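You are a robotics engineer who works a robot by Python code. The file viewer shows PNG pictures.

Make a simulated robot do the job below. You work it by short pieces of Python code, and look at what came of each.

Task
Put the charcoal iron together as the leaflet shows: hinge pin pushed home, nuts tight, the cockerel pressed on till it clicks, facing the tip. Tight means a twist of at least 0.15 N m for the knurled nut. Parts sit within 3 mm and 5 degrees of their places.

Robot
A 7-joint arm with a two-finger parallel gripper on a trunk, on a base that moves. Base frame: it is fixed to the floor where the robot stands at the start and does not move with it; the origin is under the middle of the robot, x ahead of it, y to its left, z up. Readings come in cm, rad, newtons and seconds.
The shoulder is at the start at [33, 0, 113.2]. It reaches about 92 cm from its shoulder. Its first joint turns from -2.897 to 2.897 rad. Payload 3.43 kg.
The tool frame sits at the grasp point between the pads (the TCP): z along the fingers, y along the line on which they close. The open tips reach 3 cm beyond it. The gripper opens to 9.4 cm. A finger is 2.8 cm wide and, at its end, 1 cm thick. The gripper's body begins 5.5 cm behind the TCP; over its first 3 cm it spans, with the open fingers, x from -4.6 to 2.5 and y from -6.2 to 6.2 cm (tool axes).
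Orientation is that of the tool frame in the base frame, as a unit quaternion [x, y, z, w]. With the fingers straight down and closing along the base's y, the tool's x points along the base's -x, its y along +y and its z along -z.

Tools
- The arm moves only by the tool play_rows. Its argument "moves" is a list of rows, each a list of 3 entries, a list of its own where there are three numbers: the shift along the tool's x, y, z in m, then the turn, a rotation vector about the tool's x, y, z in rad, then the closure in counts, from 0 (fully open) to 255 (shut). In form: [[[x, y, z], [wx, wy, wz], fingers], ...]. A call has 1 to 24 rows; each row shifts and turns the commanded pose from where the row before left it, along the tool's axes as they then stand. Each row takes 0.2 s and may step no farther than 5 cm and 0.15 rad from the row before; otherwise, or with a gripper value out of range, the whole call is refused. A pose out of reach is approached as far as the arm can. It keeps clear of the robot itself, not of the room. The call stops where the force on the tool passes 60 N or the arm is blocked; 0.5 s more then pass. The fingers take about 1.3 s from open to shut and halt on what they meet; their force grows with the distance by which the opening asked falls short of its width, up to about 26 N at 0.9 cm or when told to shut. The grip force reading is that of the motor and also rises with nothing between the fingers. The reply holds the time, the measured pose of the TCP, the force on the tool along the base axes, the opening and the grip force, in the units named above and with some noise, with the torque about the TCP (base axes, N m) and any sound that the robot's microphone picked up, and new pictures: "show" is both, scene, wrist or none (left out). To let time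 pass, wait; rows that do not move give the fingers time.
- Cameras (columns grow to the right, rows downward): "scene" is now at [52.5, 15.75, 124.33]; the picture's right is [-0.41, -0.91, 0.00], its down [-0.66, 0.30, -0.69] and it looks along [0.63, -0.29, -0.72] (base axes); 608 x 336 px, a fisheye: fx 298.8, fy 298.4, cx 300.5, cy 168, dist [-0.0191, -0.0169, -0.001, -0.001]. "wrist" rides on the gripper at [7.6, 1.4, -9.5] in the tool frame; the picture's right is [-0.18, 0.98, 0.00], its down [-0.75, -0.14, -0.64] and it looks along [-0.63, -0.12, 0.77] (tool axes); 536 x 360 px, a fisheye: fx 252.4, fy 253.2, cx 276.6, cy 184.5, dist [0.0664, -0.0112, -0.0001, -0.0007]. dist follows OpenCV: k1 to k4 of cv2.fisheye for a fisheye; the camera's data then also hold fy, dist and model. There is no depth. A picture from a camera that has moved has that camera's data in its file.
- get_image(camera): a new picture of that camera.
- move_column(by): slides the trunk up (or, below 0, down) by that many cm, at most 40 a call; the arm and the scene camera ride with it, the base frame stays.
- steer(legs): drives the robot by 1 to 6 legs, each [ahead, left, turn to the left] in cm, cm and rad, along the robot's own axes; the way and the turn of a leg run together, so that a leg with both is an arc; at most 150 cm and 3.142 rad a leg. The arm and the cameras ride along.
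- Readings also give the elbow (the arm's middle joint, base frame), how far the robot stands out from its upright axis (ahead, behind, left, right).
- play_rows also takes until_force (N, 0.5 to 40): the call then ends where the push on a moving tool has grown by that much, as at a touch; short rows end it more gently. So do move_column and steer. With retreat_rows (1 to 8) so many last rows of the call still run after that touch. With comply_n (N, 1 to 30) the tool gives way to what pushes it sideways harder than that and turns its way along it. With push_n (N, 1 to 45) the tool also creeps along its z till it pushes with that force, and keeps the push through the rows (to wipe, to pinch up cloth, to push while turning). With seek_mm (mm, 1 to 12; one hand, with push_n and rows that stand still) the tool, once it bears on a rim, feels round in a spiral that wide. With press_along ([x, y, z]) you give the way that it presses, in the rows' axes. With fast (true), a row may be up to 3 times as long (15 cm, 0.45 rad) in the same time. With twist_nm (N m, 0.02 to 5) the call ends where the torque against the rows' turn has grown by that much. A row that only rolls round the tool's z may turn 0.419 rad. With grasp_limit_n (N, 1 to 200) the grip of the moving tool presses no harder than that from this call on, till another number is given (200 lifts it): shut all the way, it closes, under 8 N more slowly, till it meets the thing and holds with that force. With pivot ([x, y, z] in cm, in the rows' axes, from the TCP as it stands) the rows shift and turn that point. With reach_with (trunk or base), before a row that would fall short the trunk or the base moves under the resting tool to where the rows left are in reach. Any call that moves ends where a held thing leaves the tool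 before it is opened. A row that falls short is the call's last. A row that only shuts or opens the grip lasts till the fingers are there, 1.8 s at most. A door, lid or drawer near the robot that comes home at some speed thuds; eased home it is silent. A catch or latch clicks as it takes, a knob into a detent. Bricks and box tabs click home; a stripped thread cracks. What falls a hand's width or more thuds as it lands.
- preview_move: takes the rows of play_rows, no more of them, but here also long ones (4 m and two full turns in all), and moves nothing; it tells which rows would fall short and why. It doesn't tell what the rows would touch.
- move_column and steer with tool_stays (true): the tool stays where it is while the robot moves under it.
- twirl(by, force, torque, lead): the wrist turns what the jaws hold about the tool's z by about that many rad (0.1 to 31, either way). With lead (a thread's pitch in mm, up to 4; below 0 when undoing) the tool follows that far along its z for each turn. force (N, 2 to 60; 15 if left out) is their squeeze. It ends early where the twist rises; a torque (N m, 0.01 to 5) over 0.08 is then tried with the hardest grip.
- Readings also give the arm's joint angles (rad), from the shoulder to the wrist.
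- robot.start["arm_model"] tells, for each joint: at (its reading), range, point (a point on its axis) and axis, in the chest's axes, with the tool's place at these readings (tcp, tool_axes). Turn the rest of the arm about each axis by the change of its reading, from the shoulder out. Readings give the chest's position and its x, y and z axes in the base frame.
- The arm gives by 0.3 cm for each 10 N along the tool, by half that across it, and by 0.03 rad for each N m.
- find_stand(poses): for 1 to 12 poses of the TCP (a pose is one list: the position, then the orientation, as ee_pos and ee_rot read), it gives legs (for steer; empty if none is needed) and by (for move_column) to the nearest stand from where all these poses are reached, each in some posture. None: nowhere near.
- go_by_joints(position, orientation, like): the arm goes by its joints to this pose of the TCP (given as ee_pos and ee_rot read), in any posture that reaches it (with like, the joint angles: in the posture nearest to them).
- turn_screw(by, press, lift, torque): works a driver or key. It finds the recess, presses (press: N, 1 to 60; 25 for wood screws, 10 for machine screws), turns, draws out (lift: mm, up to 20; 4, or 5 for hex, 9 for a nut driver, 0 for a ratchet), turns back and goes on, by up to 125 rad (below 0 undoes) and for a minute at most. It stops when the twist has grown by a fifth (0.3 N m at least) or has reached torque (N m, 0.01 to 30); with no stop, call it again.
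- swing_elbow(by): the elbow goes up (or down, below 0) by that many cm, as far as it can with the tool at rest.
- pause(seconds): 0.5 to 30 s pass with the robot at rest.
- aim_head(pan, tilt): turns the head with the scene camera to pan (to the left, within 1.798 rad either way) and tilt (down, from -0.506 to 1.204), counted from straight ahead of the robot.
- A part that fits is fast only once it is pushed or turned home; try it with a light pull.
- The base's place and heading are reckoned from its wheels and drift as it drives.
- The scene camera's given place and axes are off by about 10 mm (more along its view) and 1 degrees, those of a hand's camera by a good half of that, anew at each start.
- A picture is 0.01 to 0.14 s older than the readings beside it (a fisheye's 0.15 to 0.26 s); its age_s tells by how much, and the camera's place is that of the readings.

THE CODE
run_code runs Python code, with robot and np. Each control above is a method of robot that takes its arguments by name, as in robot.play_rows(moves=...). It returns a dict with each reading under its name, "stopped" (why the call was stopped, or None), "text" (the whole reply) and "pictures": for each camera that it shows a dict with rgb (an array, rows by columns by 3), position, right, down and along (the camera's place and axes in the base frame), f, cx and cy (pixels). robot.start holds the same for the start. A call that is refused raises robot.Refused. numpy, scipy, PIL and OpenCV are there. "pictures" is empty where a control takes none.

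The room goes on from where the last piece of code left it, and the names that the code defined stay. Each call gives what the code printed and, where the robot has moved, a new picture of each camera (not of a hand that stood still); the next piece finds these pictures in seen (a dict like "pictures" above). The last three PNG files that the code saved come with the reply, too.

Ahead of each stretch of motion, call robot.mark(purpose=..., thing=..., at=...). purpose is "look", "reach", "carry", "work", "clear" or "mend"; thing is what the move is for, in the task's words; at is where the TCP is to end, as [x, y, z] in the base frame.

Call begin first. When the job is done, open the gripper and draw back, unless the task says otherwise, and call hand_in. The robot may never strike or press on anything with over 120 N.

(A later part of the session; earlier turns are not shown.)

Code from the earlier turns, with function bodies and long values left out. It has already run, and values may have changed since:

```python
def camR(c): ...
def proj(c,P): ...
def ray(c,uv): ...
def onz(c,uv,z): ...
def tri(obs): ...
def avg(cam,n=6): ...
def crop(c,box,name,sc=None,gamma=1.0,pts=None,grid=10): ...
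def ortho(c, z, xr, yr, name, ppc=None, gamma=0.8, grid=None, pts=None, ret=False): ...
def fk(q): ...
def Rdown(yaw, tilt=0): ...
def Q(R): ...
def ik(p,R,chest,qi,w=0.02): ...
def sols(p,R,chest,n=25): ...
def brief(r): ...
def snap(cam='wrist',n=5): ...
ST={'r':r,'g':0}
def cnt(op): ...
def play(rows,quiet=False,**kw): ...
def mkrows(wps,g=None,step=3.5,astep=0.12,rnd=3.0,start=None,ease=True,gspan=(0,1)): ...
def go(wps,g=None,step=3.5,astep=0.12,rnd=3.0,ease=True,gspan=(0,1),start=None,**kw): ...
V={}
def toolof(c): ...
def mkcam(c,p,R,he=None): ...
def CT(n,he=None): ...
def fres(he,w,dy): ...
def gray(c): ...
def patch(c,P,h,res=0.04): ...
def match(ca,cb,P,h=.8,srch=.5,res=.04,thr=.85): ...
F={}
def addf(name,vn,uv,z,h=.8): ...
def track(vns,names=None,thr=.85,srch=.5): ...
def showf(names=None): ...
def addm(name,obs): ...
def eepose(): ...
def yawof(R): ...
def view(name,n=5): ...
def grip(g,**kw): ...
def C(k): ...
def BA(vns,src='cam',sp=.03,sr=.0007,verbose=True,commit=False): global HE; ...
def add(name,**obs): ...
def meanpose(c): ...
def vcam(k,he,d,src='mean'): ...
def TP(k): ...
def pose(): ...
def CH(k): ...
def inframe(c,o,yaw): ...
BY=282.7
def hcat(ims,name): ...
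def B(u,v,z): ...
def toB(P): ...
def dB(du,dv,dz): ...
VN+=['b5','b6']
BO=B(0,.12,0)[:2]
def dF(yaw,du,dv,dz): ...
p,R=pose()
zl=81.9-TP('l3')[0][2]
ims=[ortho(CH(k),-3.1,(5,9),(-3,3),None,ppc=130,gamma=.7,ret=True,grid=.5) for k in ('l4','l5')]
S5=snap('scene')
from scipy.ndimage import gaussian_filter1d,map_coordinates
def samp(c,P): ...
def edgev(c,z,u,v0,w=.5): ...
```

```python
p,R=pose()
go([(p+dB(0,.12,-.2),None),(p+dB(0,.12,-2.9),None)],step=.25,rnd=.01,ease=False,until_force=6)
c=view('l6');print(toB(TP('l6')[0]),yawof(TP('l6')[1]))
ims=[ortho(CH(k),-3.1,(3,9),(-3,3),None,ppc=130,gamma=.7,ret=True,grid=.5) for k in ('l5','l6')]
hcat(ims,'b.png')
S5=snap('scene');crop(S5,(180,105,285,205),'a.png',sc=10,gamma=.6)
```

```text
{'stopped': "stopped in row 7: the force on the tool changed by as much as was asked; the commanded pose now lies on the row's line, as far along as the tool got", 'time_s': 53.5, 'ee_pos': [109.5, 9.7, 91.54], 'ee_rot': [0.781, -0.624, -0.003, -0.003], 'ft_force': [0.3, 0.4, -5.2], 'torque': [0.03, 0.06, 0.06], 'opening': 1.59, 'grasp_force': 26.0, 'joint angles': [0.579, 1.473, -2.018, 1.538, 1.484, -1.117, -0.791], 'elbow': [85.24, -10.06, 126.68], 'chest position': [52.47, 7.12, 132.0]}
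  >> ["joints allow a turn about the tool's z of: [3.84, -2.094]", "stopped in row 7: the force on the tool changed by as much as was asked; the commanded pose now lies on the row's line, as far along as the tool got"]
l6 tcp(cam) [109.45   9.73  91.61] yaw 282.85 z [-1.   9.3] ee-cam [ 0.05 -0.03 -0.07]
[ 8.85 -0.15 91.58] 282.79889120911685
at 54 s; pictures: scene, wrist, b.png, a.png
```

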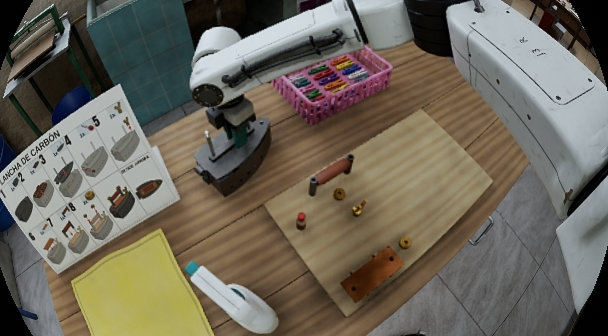

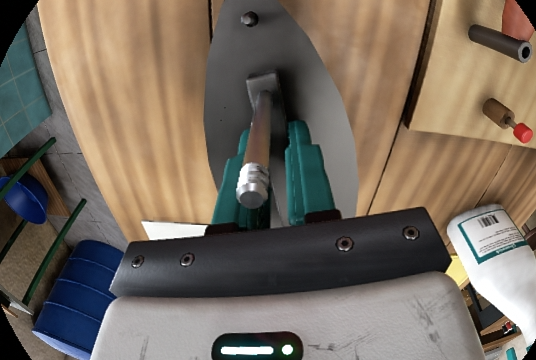

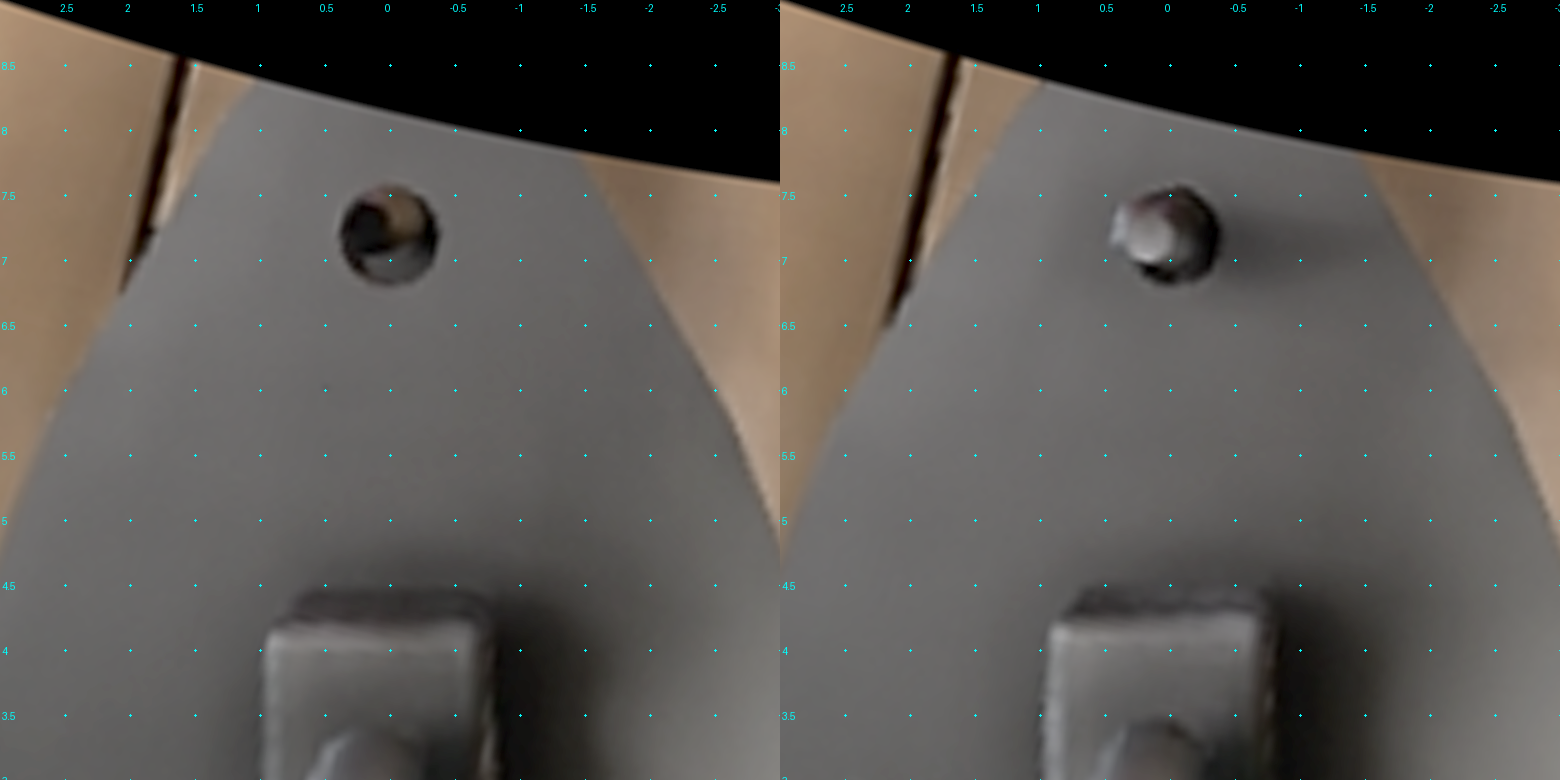

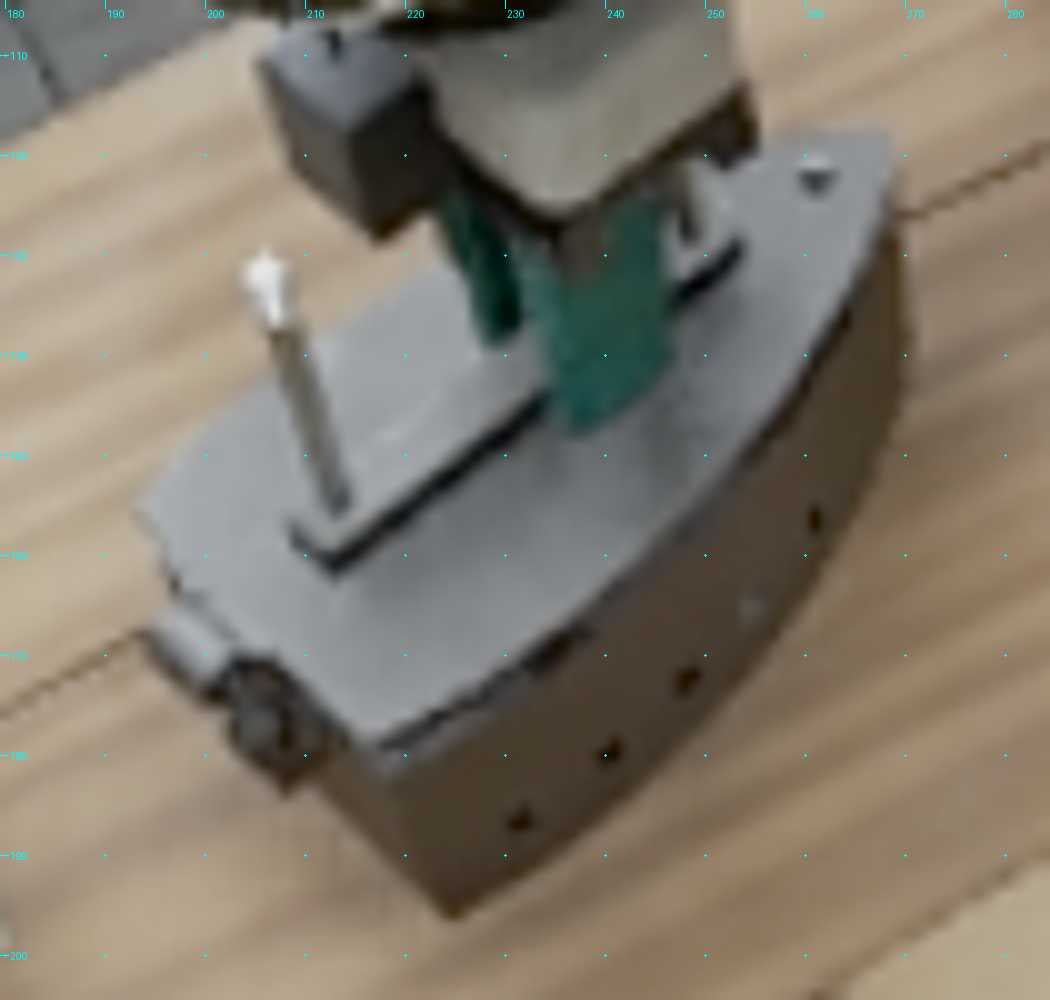

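```python
p,R=pose()
go([(p+dB(0,.08,.15),None),(p+dB(0,.17,.15),None)],step=.25,rnd=.01,ease=False)
c=view('l7');print(toB(TP('l7')[0]),yawof(TP('l7')[1]))
ims=[ortho(CH(k),-3.1,(3,9),(-3,3),None,ppc=130,gamma=.7,ret=True,grid=.5) for k in ('l6','l7')]
hcat(ims,'b.png')
```

```text
{'stopped': None, 'time_s': 54.4, 'ee_pos': [109.65, 9.68, 91.86], 'ee_rot': [0.781, -0.625, -0.002, -0.002], 'ft_force': [-0.1, 0.3, -5.9], 'torque': [-0.11, -0.03, 0.0], 'opening': 1.59, 'grasp_force': 25.7, 'joint angles': [0.576, 1.475, -2.016, 1.534, 1.484, -1.121, -0.789], 'elbow': [84.97, -9.89, 126.89], 'chest position': [52.46, 7.11, 132.01]}
  >> ["joints allow a turn about the tool's z of: [3.84, -2.094]"]
l7 tcp(cam) [109.61   9.71  91.71] yaw 282.88 z [1.8 4.7] ee-cam [ 0.04 -0.03  0.15]
[ 8.9  -0.   91.78] 282.76897134852203
at 54 s; pictures: scene, wrist, b.png
```

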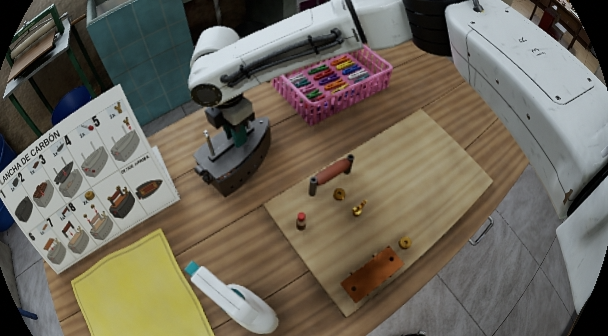

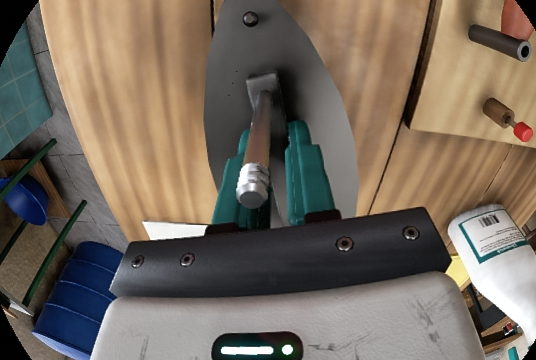

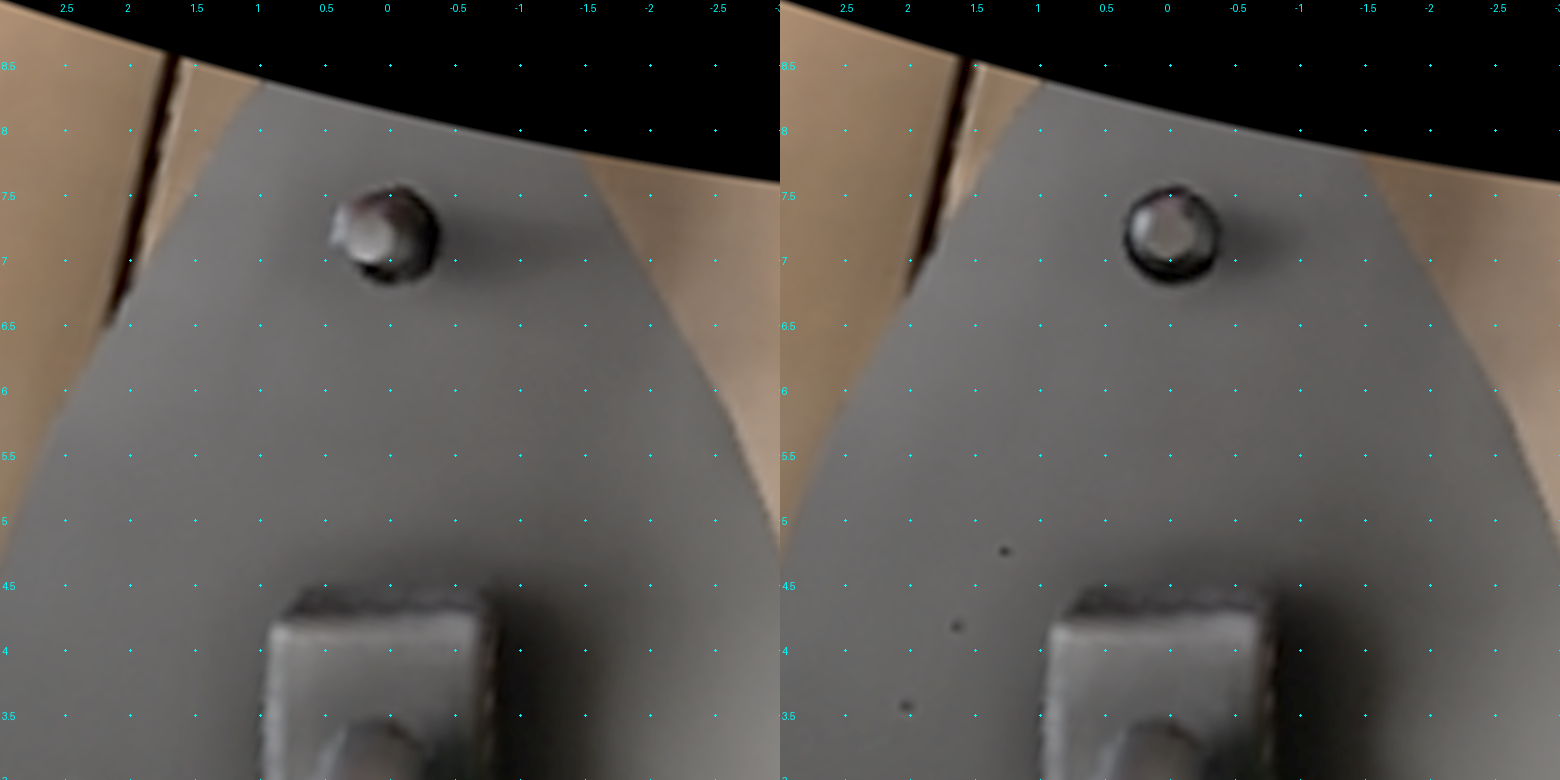

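```python
p,R=pose()
go([(p+dB(0,0,-1.9),None)],step=.15,rnd=.01,ease=False,until_force=3.5)
c=view('l8');print(toB(TP('l8')[0]),yawof(TP('l8')[1]))
S5=snap('scene');crop(S5,(180,105,285,205),'a.png',sc=10,gamma=.6)
```

```text
{'stopped': "stopped in row 10: the force on the tool changed by as much as was asked; the commanded pose now lies on the row's line, as far along as the tool got", 'time_s': 56.9, 'ee_pos': [109.82, 9.74, 90.6], 'ee_rot': [0.781, -0.625, -0.003, -0.002], 'ft_force': [-2.2, 0.7, -7.3], 'torque': [-0.1, 0.0, -0.01], 'opening': 1.59, 'grasp_force': 25.0, 'joint angles': [0.567, 1.452, -2.019, 1.508, 1.473, -1.115, -0.799], 'elbow': [85.44, -9.51, 126.05], 'chest position': [52.46, 7.12, 132.01]}
  >> ["joints allow a turn about the tool's z of: [3.84, -2.094]", "stopped in row 10: the force on the tool changed by as much as was asked; the commanded pose now lies on the row's line, as far along as the tool got"]
l8 tcp(cam) [109.78   9.74  90.76] yaw 282.74 z [-0.   5.8] ee-cam [ 0.04 -0.   -0.16]
[ 8.89  0.17 90.68] 282.7029991665613
at 57 s; pictures: scene, wrist, a.png
```

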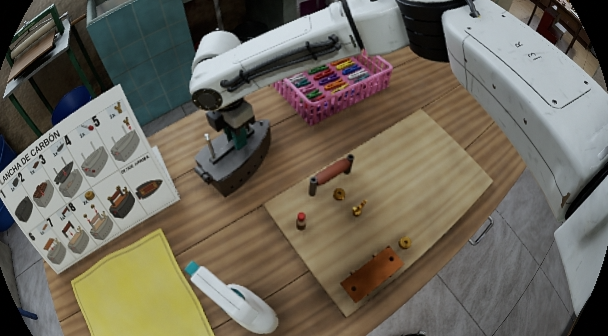

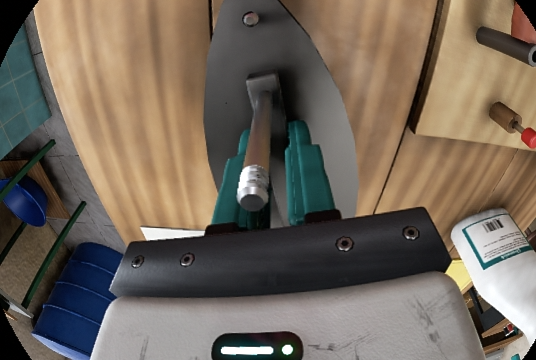

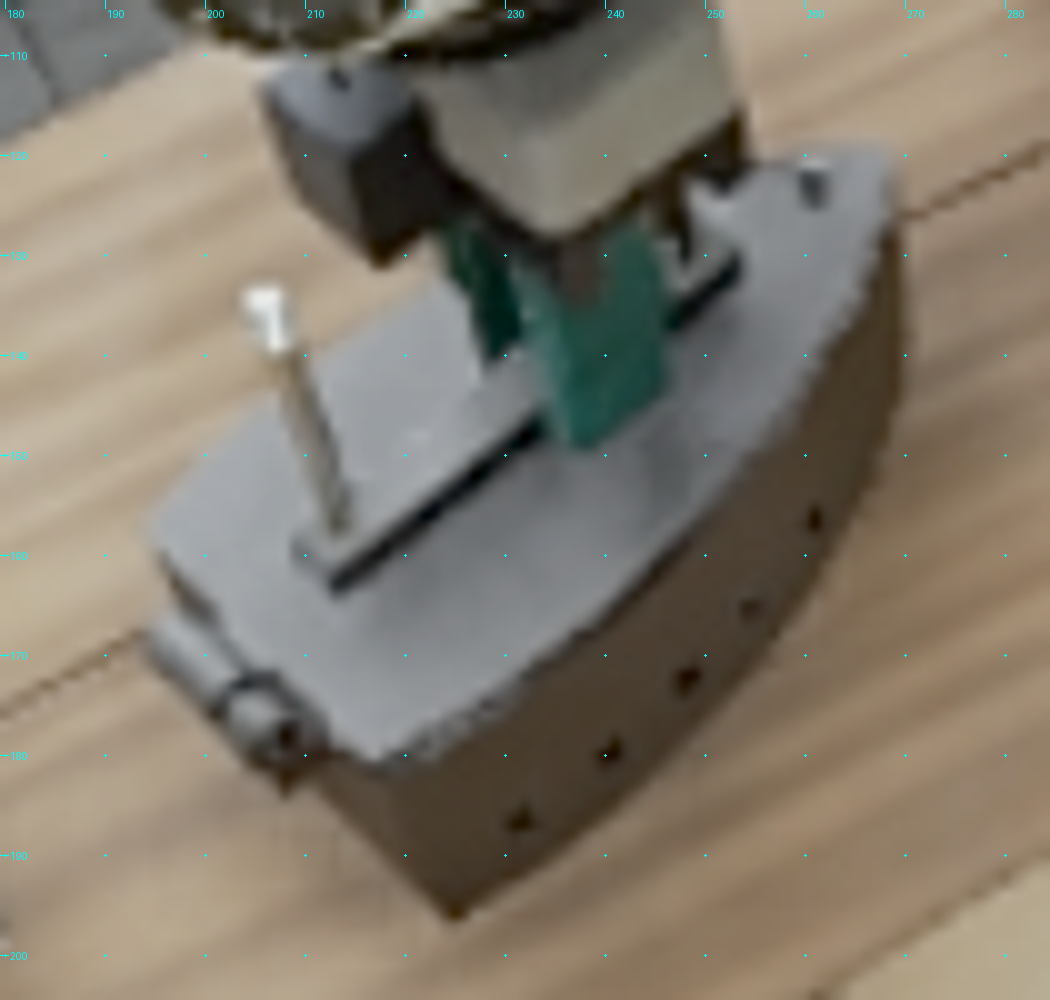

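```python
p,R=pose()
go([(p+dB(0,-.1,-.1),None),(p+dB(0,-.12,-1.0),None)],step=.15,rnd=.01,ease=False,until_force=9)
c=view('l9');print(toB(TP('l9')[0]),yawof(TP('l9')[1]))
S5=snap('scene');crop(S5,(180,105,285,205),'a.png',sc=10,gamma=.6)
ims=[ortho(CH(k),-3.1,(3,9),(-3,3),None,ppc=130,gamma=.7,ret=True,grid=.5) for k in ('l8','l9')]
hcat(ims,'b.png')
```

```text
{'stopped': "stopped in row 6: the force on the tool changed by as much as was asked; the commanded pose now lies on the row's line, as far along as the tool got", 'time_s': 58.7, 'ee_pos': [109.71, 9.74, 90.53], 'ee_rot': [0.781, -0.625, -0.002, -0.001], 'ft_force': [-0.3, -0.7, -6.6], 'torque': [-0.14, -0.02, 0.01], 'opening': 1.59, 'grasp_force': 26.2, 'joint angles': [0.571, 1.447, -2.021, 1.511, 1.463, -1.115, -0.794], 'elbow': [85.41, -9.59, 126.01], 'chest position': [52.47, 7.12, 132.0]}
  >> ["joints allow a turn about the tool's z of: [3.84, -2.094]", "stopped in row 6: the force on the tool changed by as much as was asked; the commanded pose now lies on the row's line, as far along as the tool got"]
l9 tcp(cam) [109.61   9.78  90.48] yaw 282.86 z [0.7 1.6] ee-cam [ 0.1  -0.04  0.05]
[ 8.84  0.04 90.51] 282.76235481130533
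at 59 s; pictures: scene, wrist, a.png, b.png
```

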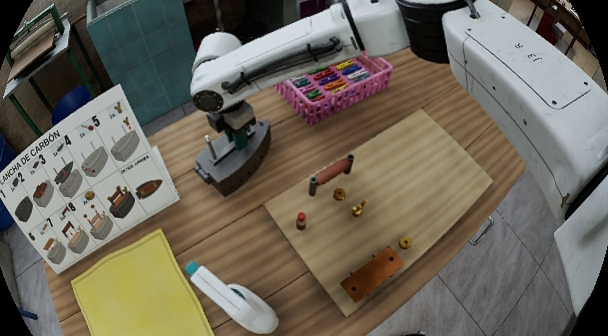

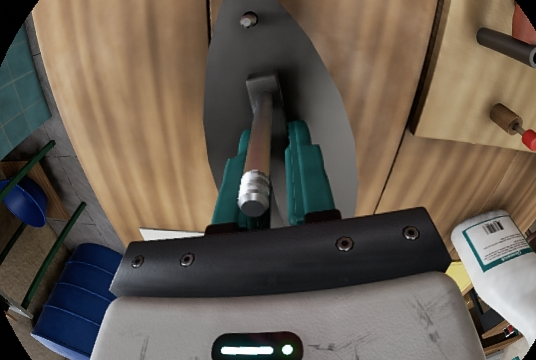

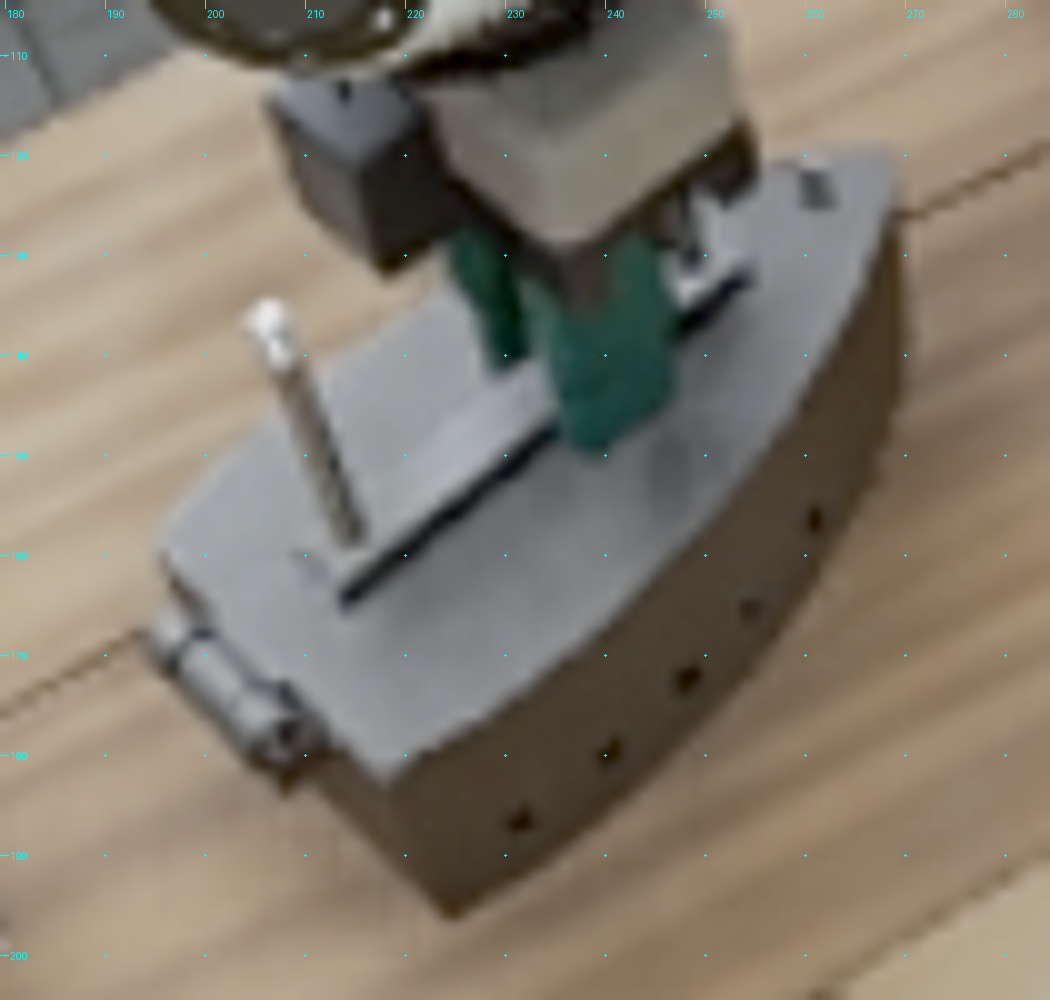

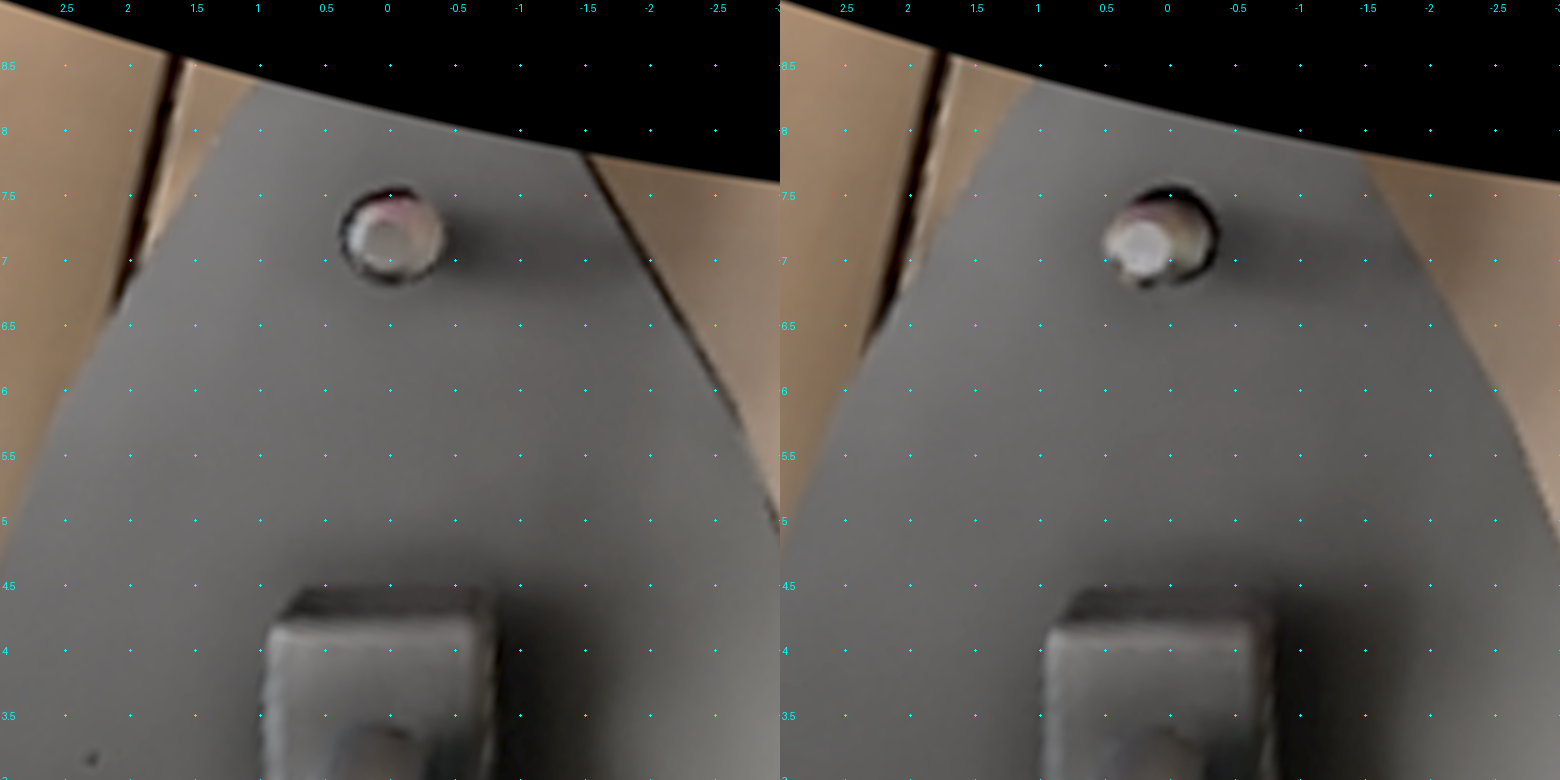

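```python
robot.mark(purpose='clear',thing='lid',at=B(9.5,0,101.5).tolist())
play([[[0,0,.001],[0,0,0],255],[[0,0,0],[0,0,0],cnt(3.2)]])
go([(B(8.85,0,97),None),(B(9.3,-.3,101.5),None)],step=3,rnd=1.5)
c=view('l10');print(toB(TP('l10')[0]))
crop(c,(190,0,370,225),'a.png',sc=5,gamma=.6)
S6=snap('scene');crop(S6,(180,105,285,205),'b.png',sc=10,gamma=.6)
PIN=F['pinT']['P'].copy();HT=np.array([-.34,0,2.23])
chest=np.array(ST['r']['chest position']);qc=np.array(ST['r']['joint angles'])
for yaw in (20,30,40,50):
    Rg=Rdown(yaw,-40);qi=qc.copy();qi[6]=-2.6
    print(yaw,ik(PIN-Rg@HT,Rg,chest,qi,.1),ik(PIN-Rg@HT+[0,0,6],Rg,chest,qi,.1))
print(ik(B(-1.7,-9,88.6),Rdown(BY+90,50),chest,qc,.1))
```

```text
{'stopped': None, 'time_s': 59.5, 'ee_pos': [109.63, 9.77, 90.51], 'ee_rot': [0.781, -0.624, -0.002, -0.002], 'ft_force': [-0.1, -0.5, 0.3], 'torque': [0.02, 0.01, 0.0], 'opening': 3.2, 'grasp_force': 0.0, 'joint angles': [0.569, 1.445, -2.019, 1.511, 1.461, -1.115, -0.794], 'elbow': [84.83, -9.39, 125.87], 'chest position': [52.44, 7.12, 132.02]}
  >> ["joints allow a turn about the tool's z of: [3.84, -2.094]"]
{'stopped': None, 'time_s': 61.3, 'ee_pos': [109.37, 9.24, 101.46], 'ee_rot': [0.781, -0.624, -0.002, -0.002], 'ft_force': [-1.1, 0.4, -0.2], 'torque': [-0.04, -0.01, 0.01], 'opening': 3.2, 'grasp_force': 0.0, 'joint angles': [0.644, 1.607, -1.89, 1.665, 1.578, -1.246, -0.775], 'elbow': [84.25, -11.93, 132.76], 'chest position': [52.53, 7.25, 132.2]}
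  >> ["joints allow a turn about the tool's z of: [4.014, -2.094]"]
l10 tcp(cam) [109.41   9.18 101.45] yaw 282.77 z [-1.4  3.9] ee-cam [-0.04  0.06  0.01]
[  9.32  -0.34 101.46]
20 (array([ 0.56,  1.42, -2.14,  1.7 ,  1.84, -1.52, -2.39]), np.float64(0.0001544545440269785), array([ 85.05,  -9.24, 124.49])) (array([ 0.59,  1.53, -2.09,  1.81,  1.94, -1.55, -2.35]), np.float64(0.00017480493037289605), array([ 85.14, -10.51, 129.06]))
30 (array([ 0.51,  1.43, -2.17,  1.73,  1.79, -1.54, -2.47]), np.float64(0.00014361413152558765), array([ 85.78,  -7.87, 124.83])) (array([ 0.54,  1.55, -2.11,  1.85,  1.88, -1.57, -2.44]), np.float64(0.00015932536246515114), array([ 85.88,  -9.14, 129.37]))
40 (array([ 0.47,  1.44, -2.2 ,  1.78,  1.72, -1.55, -2.54]), np.float64(0.00013241826328535858), array([ 86.41,  -6.63, 125.24])) (array([ 0.5 ,  1.56, -2.14,  1.89,  1.81, -1.59, -2.51]), np.float64(0.00014612404910317622), array([ 86.49,  -7.89, 129.76]))
50 (array([ 0.44,  1.46, -2.24,  1.83,  1.65, -1.56, -2.61]), np.float64(0.0001257289093198314), array([ 86.93,  -5.52, 125.71])) (array([ 0.47,  1.57, -2.17,  1.94,  1.74, -1.6 , -2.58]), np.float64(0.00013851514958597007), array([ 87.  ,  -6.78, 130.2 ]))
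(array([ 0.64,  1.37, -2.57,  1.99, -0.23, -1.11, -0.98]), np.float64(0.001188087848518112), array([ 82.36, -12.44, 121.66]))
at 61 s; pictures: scene, wrist, a.png, b.png
```

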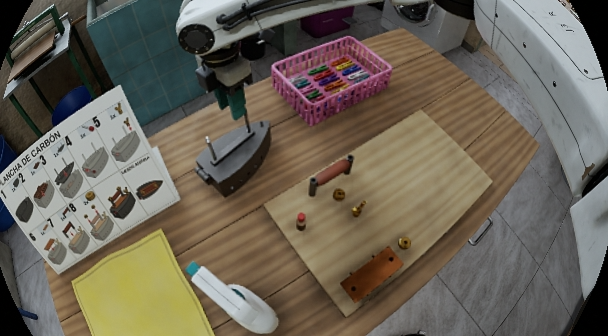

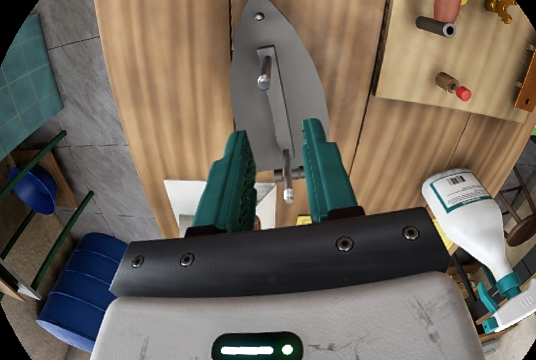

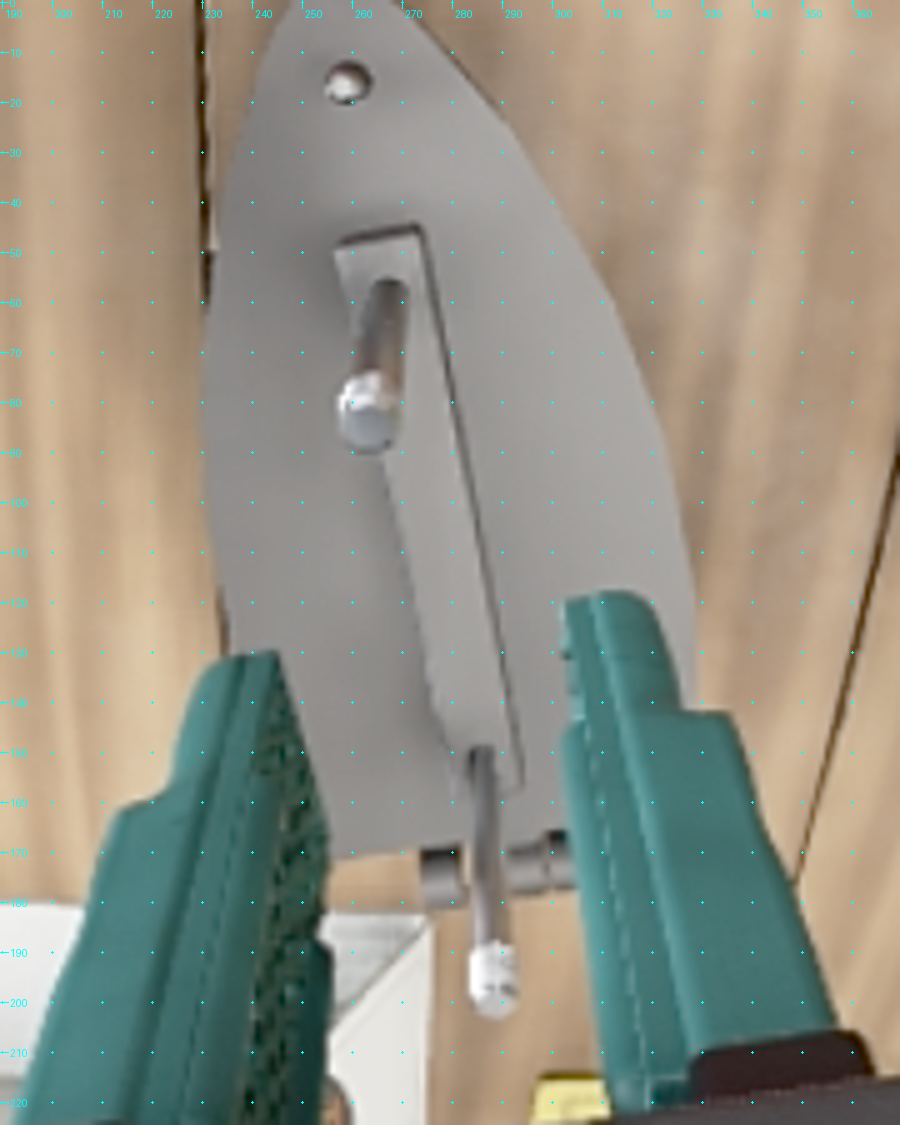

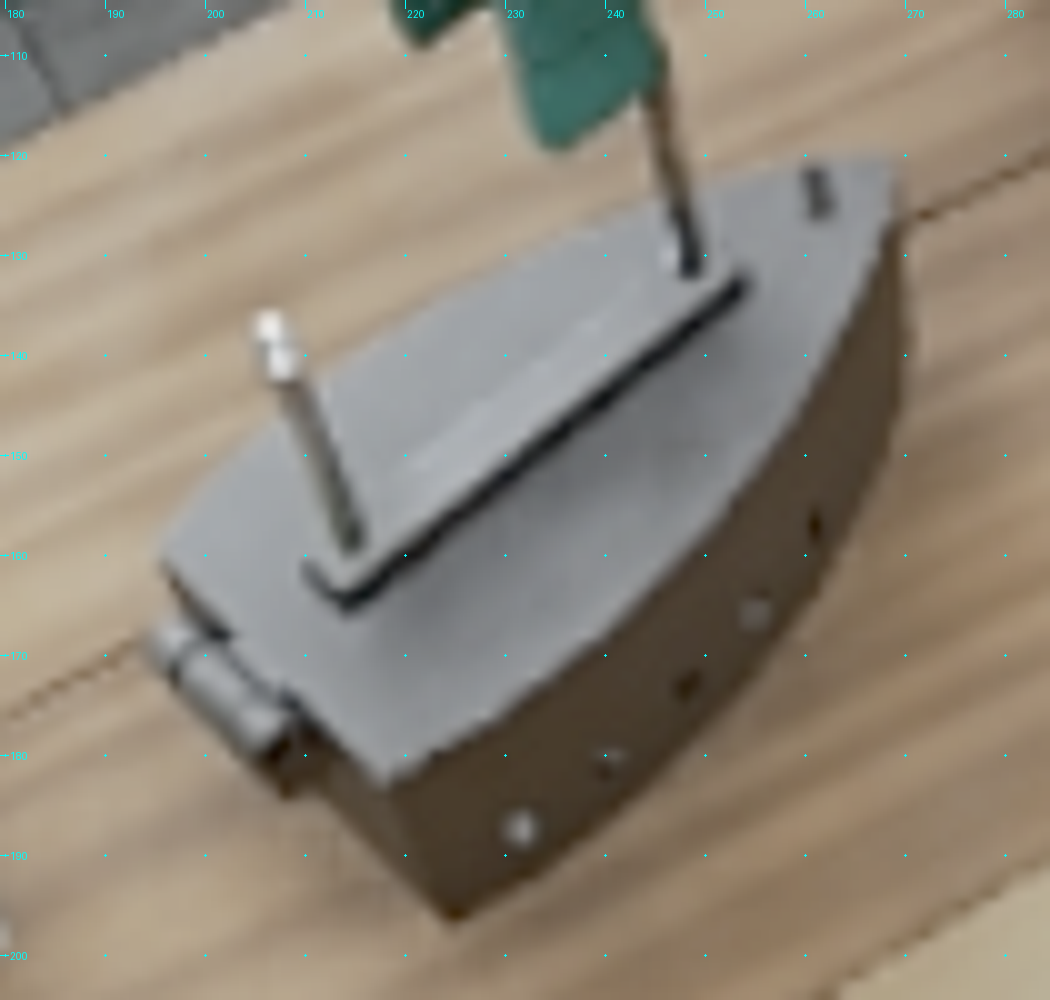

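```python
Rg=Rdown(40,-40);PG=PIN-Rg@HT
robot.mark(purpose='reach',thing='hinge pin',at=PG.tolist())
go([([95,10,101],Rdown(5,-15)),(PG+[0,0,7],Rg),(PG+[0,0,3.0],None)],g=cnt(3.2),step=3,astep=.13,rnd=2)
c=view('p1');print(TP('p1')[0]-PG)
crop(c,(190,20,370,200),'a.png',sc=6,gamma=.7,pts=[PIN,PIN-[0,0,1.3]])
```

```text
{'stopped': None, 'time_s': 65.7, 'ee_pos': [89.17, 8.85, 91.22], 'ee_rot': [0.882, 0.322, -0.323, 0.12], 'ft_force': [-0.3, 0.7, 0.8], 'torque': [-0.02, -0.01, 0.06], 'opening': 3.2, 'grasp_force': 0.1, 'joint angles': [0.518, 1.456, -2.126, 1.834, 1.728, -1.634, -2.517], 'elbow': [85.89, -8.01, 126.09], 'chest position': [52.48, 7.26, 131.99]}
  >> ["joints allow a turn about the tool's z of: [5.585, -0.349]"]
p1 tcp(cam) [89.12  8.8  91.21] yaw 40.19 z [-492.6 -418.4] ee-cam [0.05 0.05 0.01]
[ 0.07 -0.05  2.86]
at 66 s; pictures: scene, wrist, a.png
```

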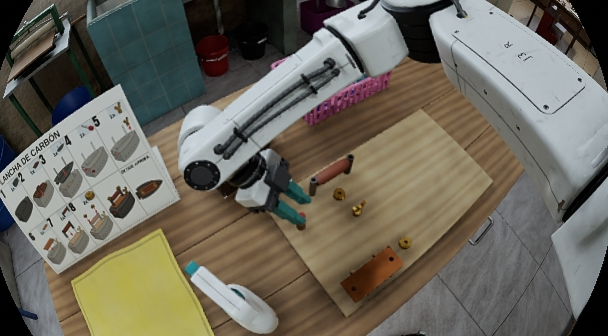

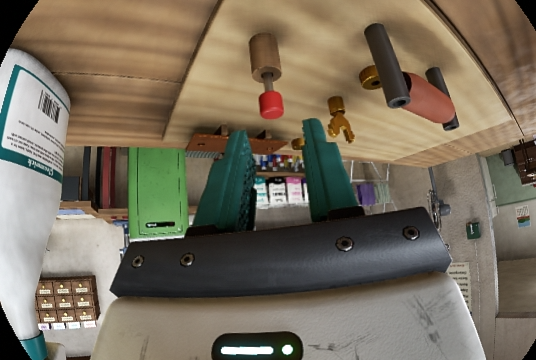

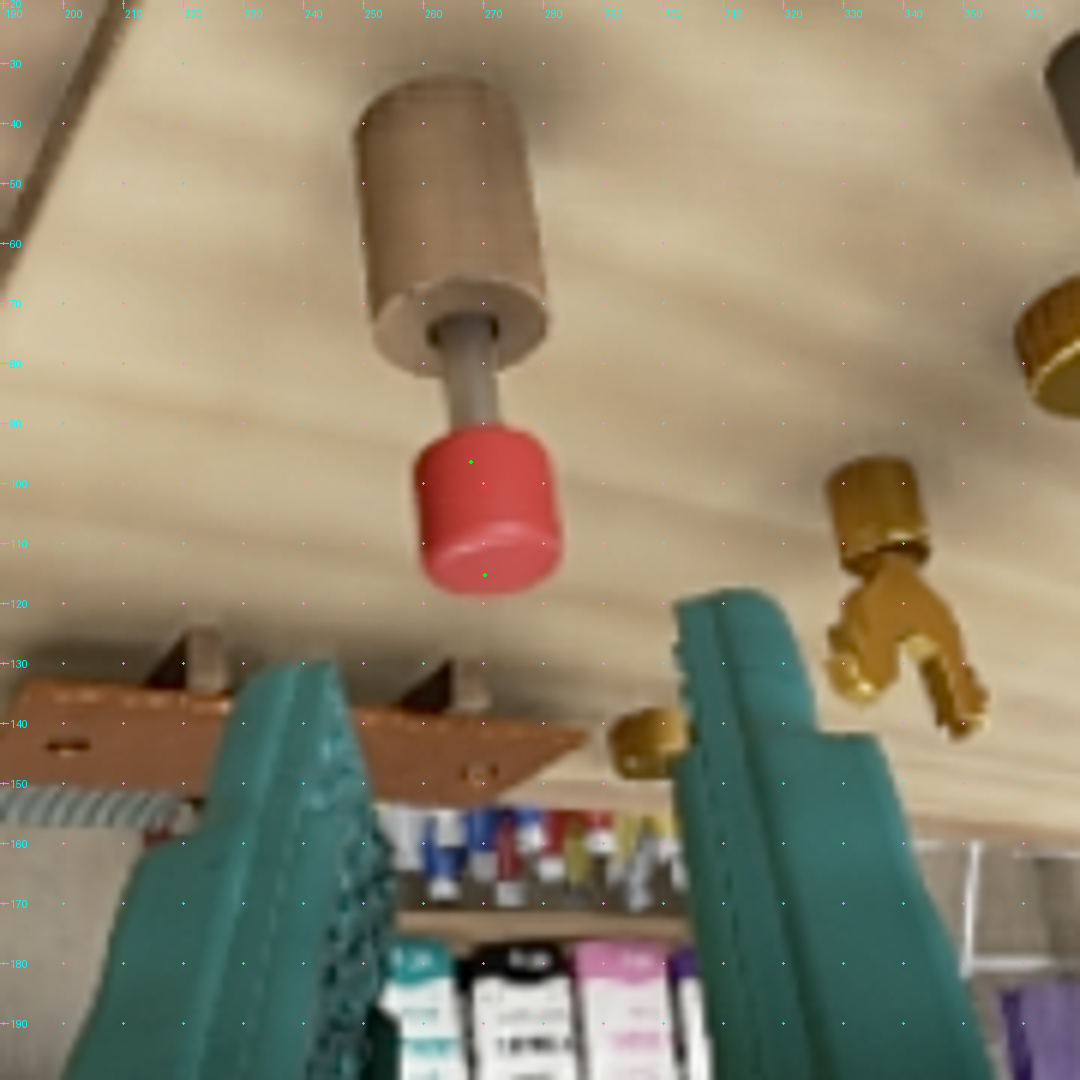

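```python
crop(V['p1'],(350,15,480,145),'a.png',sc=8,gamma=.6,pts=None)
crop(V['p1'],(150,110,300,170),'b.png',sc=8,gamma=.6,pts=None)
crop(V['l10'],(360,0,536,135),'c.png',sc=7,gamma=.7,pts=None)
for n in ('handleL','handleR','shL','shR','bcNL','nutA'): print(n,proj(C('p1'),F[n]['P']),proj(C('l10'),F[n]['P']))
```

```text
handleL [399.59 102.13] [448.71  29.51]
handleR [451.79 126.81] [464.9  -65.31]
shL [199.73 143.82] [525.95 100.74]
shR [268.82 149.37] [547.74  41.92]
bcNL [161.2  141.09] [521.98 122.78]
nutA [375.73  83.37] [459.55  -5.86]
at 66 s; pictures: a.png, b.png, c.png
```

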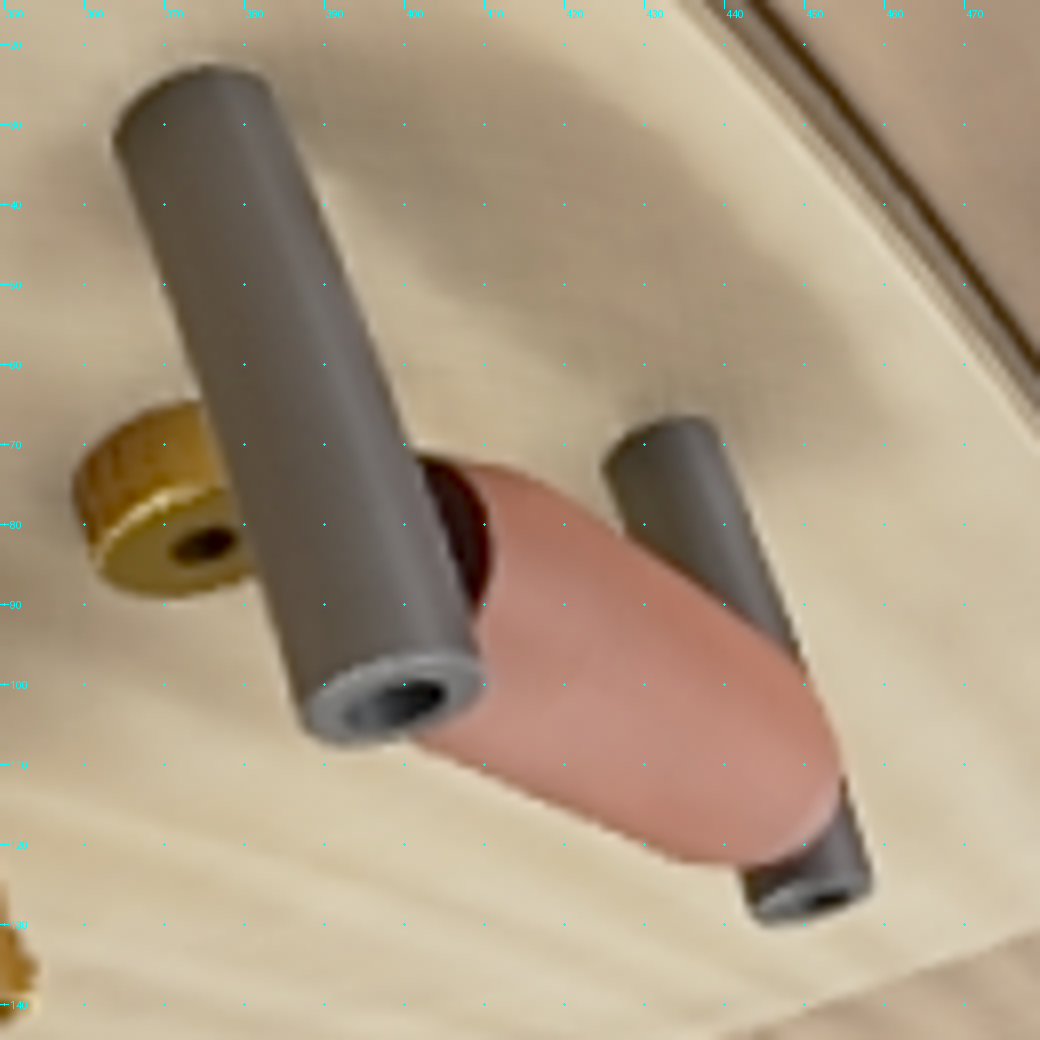

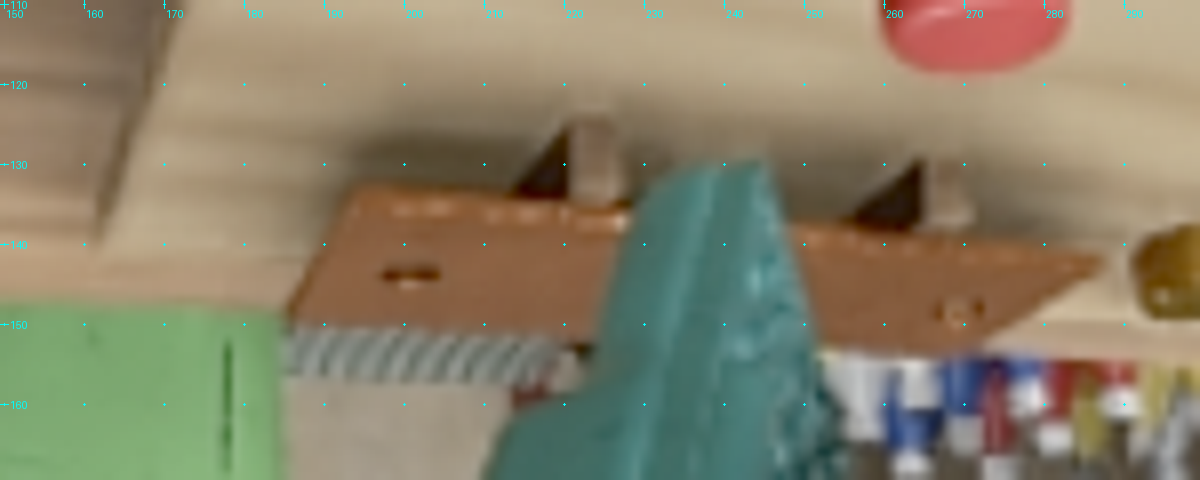

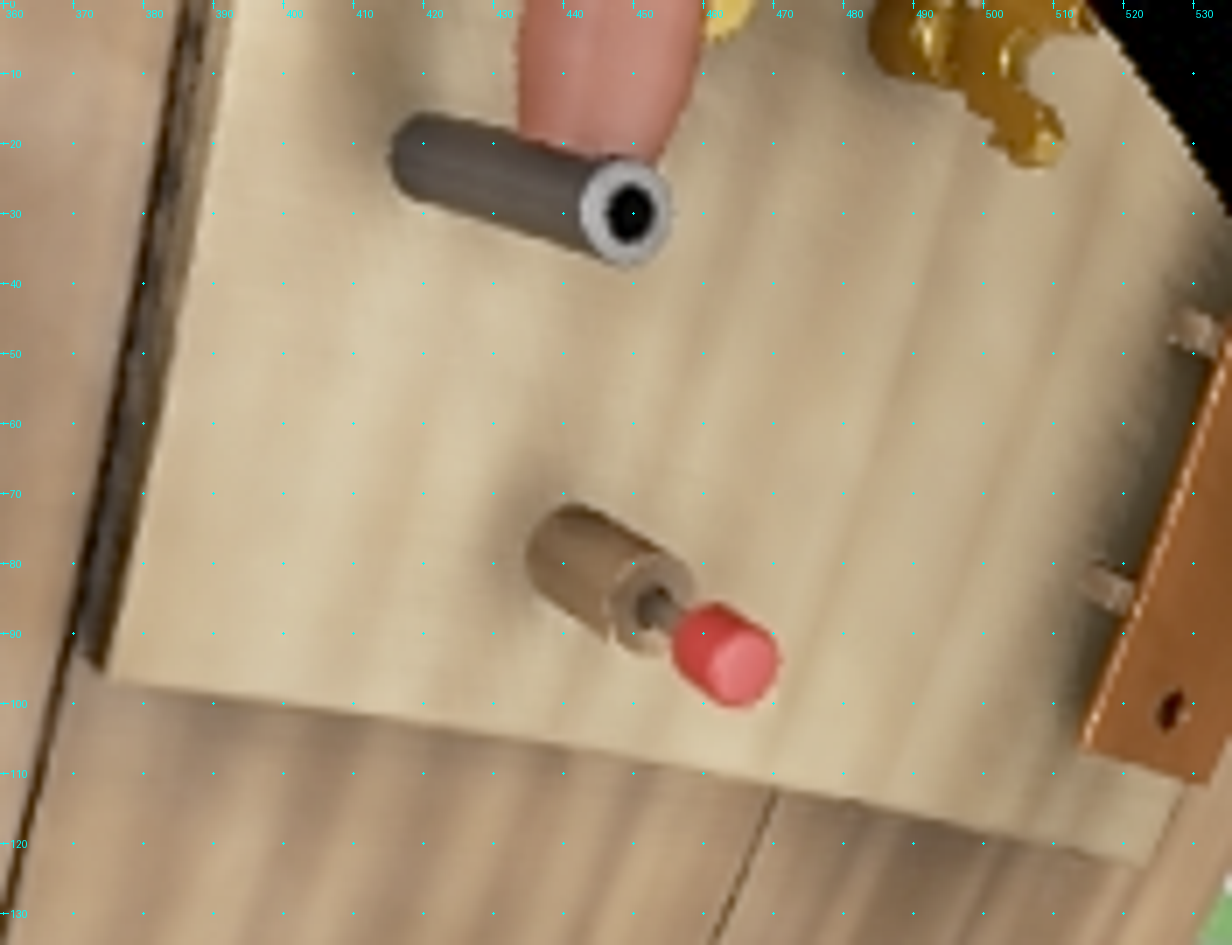

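```python
add('handleL',p1=(398.8,102),l10=(449.4,30));add('handleR',p1=(451.2,126.8));add('shL',p1=(200.8,144),l10=(527.2,101));add('shR',p1=(269.3,148.5));add('nutA',p1=(374.7,82.6));add('bcNL',p1=(162.2,140.5),l10=(523,123.2));add('bcFL',l10=(374.4,96.3))
add('postT',l10=(258.3,16.8))
VN+=['l10','p1']
BA(VN,'mean',.07,.002,commit=True)
showf(['handleL','handleR','shL','shR','nutA','pinT','postT'])
print(tri([(C('p1'),(271.3,112.9)),(C('l10'),(465.6,94.4))]))
p,R=pose()
go([(PG+[0,0,-.1],Rg)],step=1.0,rnd=.3)
c=view('p2');print(TP('p2')[0]-PG)
p,R=TP('p2')
crop(C('p2'),(200,50,350,200),'a.png',sc=7,gamma=.7,pts=[p+R@HT])
```

```text
mean cost 106.8 rms 0.22 he [ 0.05 -0.02 -0.5 ] [ 2.37 -0.48 -3.14] [1.36 0.06]
    W1 [-0.01  0.03 -0.  ] [ 0.81 -0.48 -0.42]
    W2 [-0.01  0.01  0.09] [1.51 0.35 2.83]
    g1b [ 0.01 -0.09 -0.08] [-1.63  0.69 -4.43]
    g2 [ 0.04 -0.   -0.04] [ 0.01 -0.55  0.6 ]
    b1 [-0.02 -0.03  0.01] [ 0.51  2.02 -0.16]
    S0 [ 0.41 -1.22 -1.11] [-5.07 24.62  5.55]
    S2 [-0.23 -1.06 -1.41] [-1.91 20.19  8.88]
    b5 [-0.02 -0.02 -0.01] [ 0.08  0.01 -0.2 ]
    b6 [-0.04  0.07 -0.01] [-1.   -0.19  1.18]
    l10 [-0.   -0.01 -0.01] [ 0.52 -1.83  0.  ]
    p1 [0.04 0.03 0.07] [-0.34  0.53 -0.77]
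handleL [92.76  1.29 87.18] g1b(-0.1,0.1) W2(0.4,0.3) b1(-0.2,0.2) S2(0.3,0.2) S0(0.0,0.1) b6(-0.0,0.1) p1(0.0,-0.1) l10(-0.0,-0.2)
handleR [92.77 -8.72 87.13] W2(0.0,0.1) W1(0.2,0.2) g1b(-0.1,-0.1) S2(0.1,0.0) S0(0.2,0.2) p1(-0.1,-0.1)
shL [70.59  7.27 82.53] b1(0.3,0.1) W1(-0.1,-0.2) S2(0.1,-0.2) S0(0.0,-0.3) p1(-0.2,-0.1) l10(-0.1,0.1)
shR [70.62 -2.71 82.53] W1(-0.1,0.1) S2(0.1,-0.1) S0(-0.1,0.3) p1(-0.1,0.1)
nutA [88.9  -3.29 82.25] W2(0.0,0.0) S2(-0.0,0.1) S0(-0.1,0.2) p1(0.6,0.3)
pinT [87.74  7.76 86.86] b1(0.0,-0.1) W2(-0.0,-0.2) S2(-0.2,0.1) S0(0.1,-0.2) b6(0.1,-0.0)
postT [111.21   2.66  88.61] b1(-0.4,-0.0) S2(-0.3,0.3) S0(0.3,-0.2) b6(0.3,0.2) l10(0.1,0.0)
(array([87.76,  7.74, 86.87]), [array([ 0.4, -0.5]), array([0.2, 0.2])])
{'stopped': None, 'time_s': 66.9, 'ee_pos': [89.0, 9.01, 88.31], 'ee_rot': [0.884, 0.32, -0.321, 0.117], 'ft_force': [0.2, -0.2, 0.1], 'torque': [0.03, 0.0, -0.02], 'opening': 3.2, 'grasp_force': 0.1, 'joint angles': [0.506, 1.401, -2.15, 1.778, 1.684, -1.613, -2.531], 'elbow': [85.5, -7.15, 123.65], 'chest position': [52.48, 7.27, 131.98]}
  >> ["joints allow a turn about the tool's z of: [5.585, -0.349]"]
p2 tcp(cam) [88.92  8.85 88.4 ] yaw 40.03 z [-496.1 -412.2] ee-cam [ 0.08  0.16 -0.09]
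[-0.12  0.06 -0.  ]
at 67 s; pictures: scene, wrist, a.png
```

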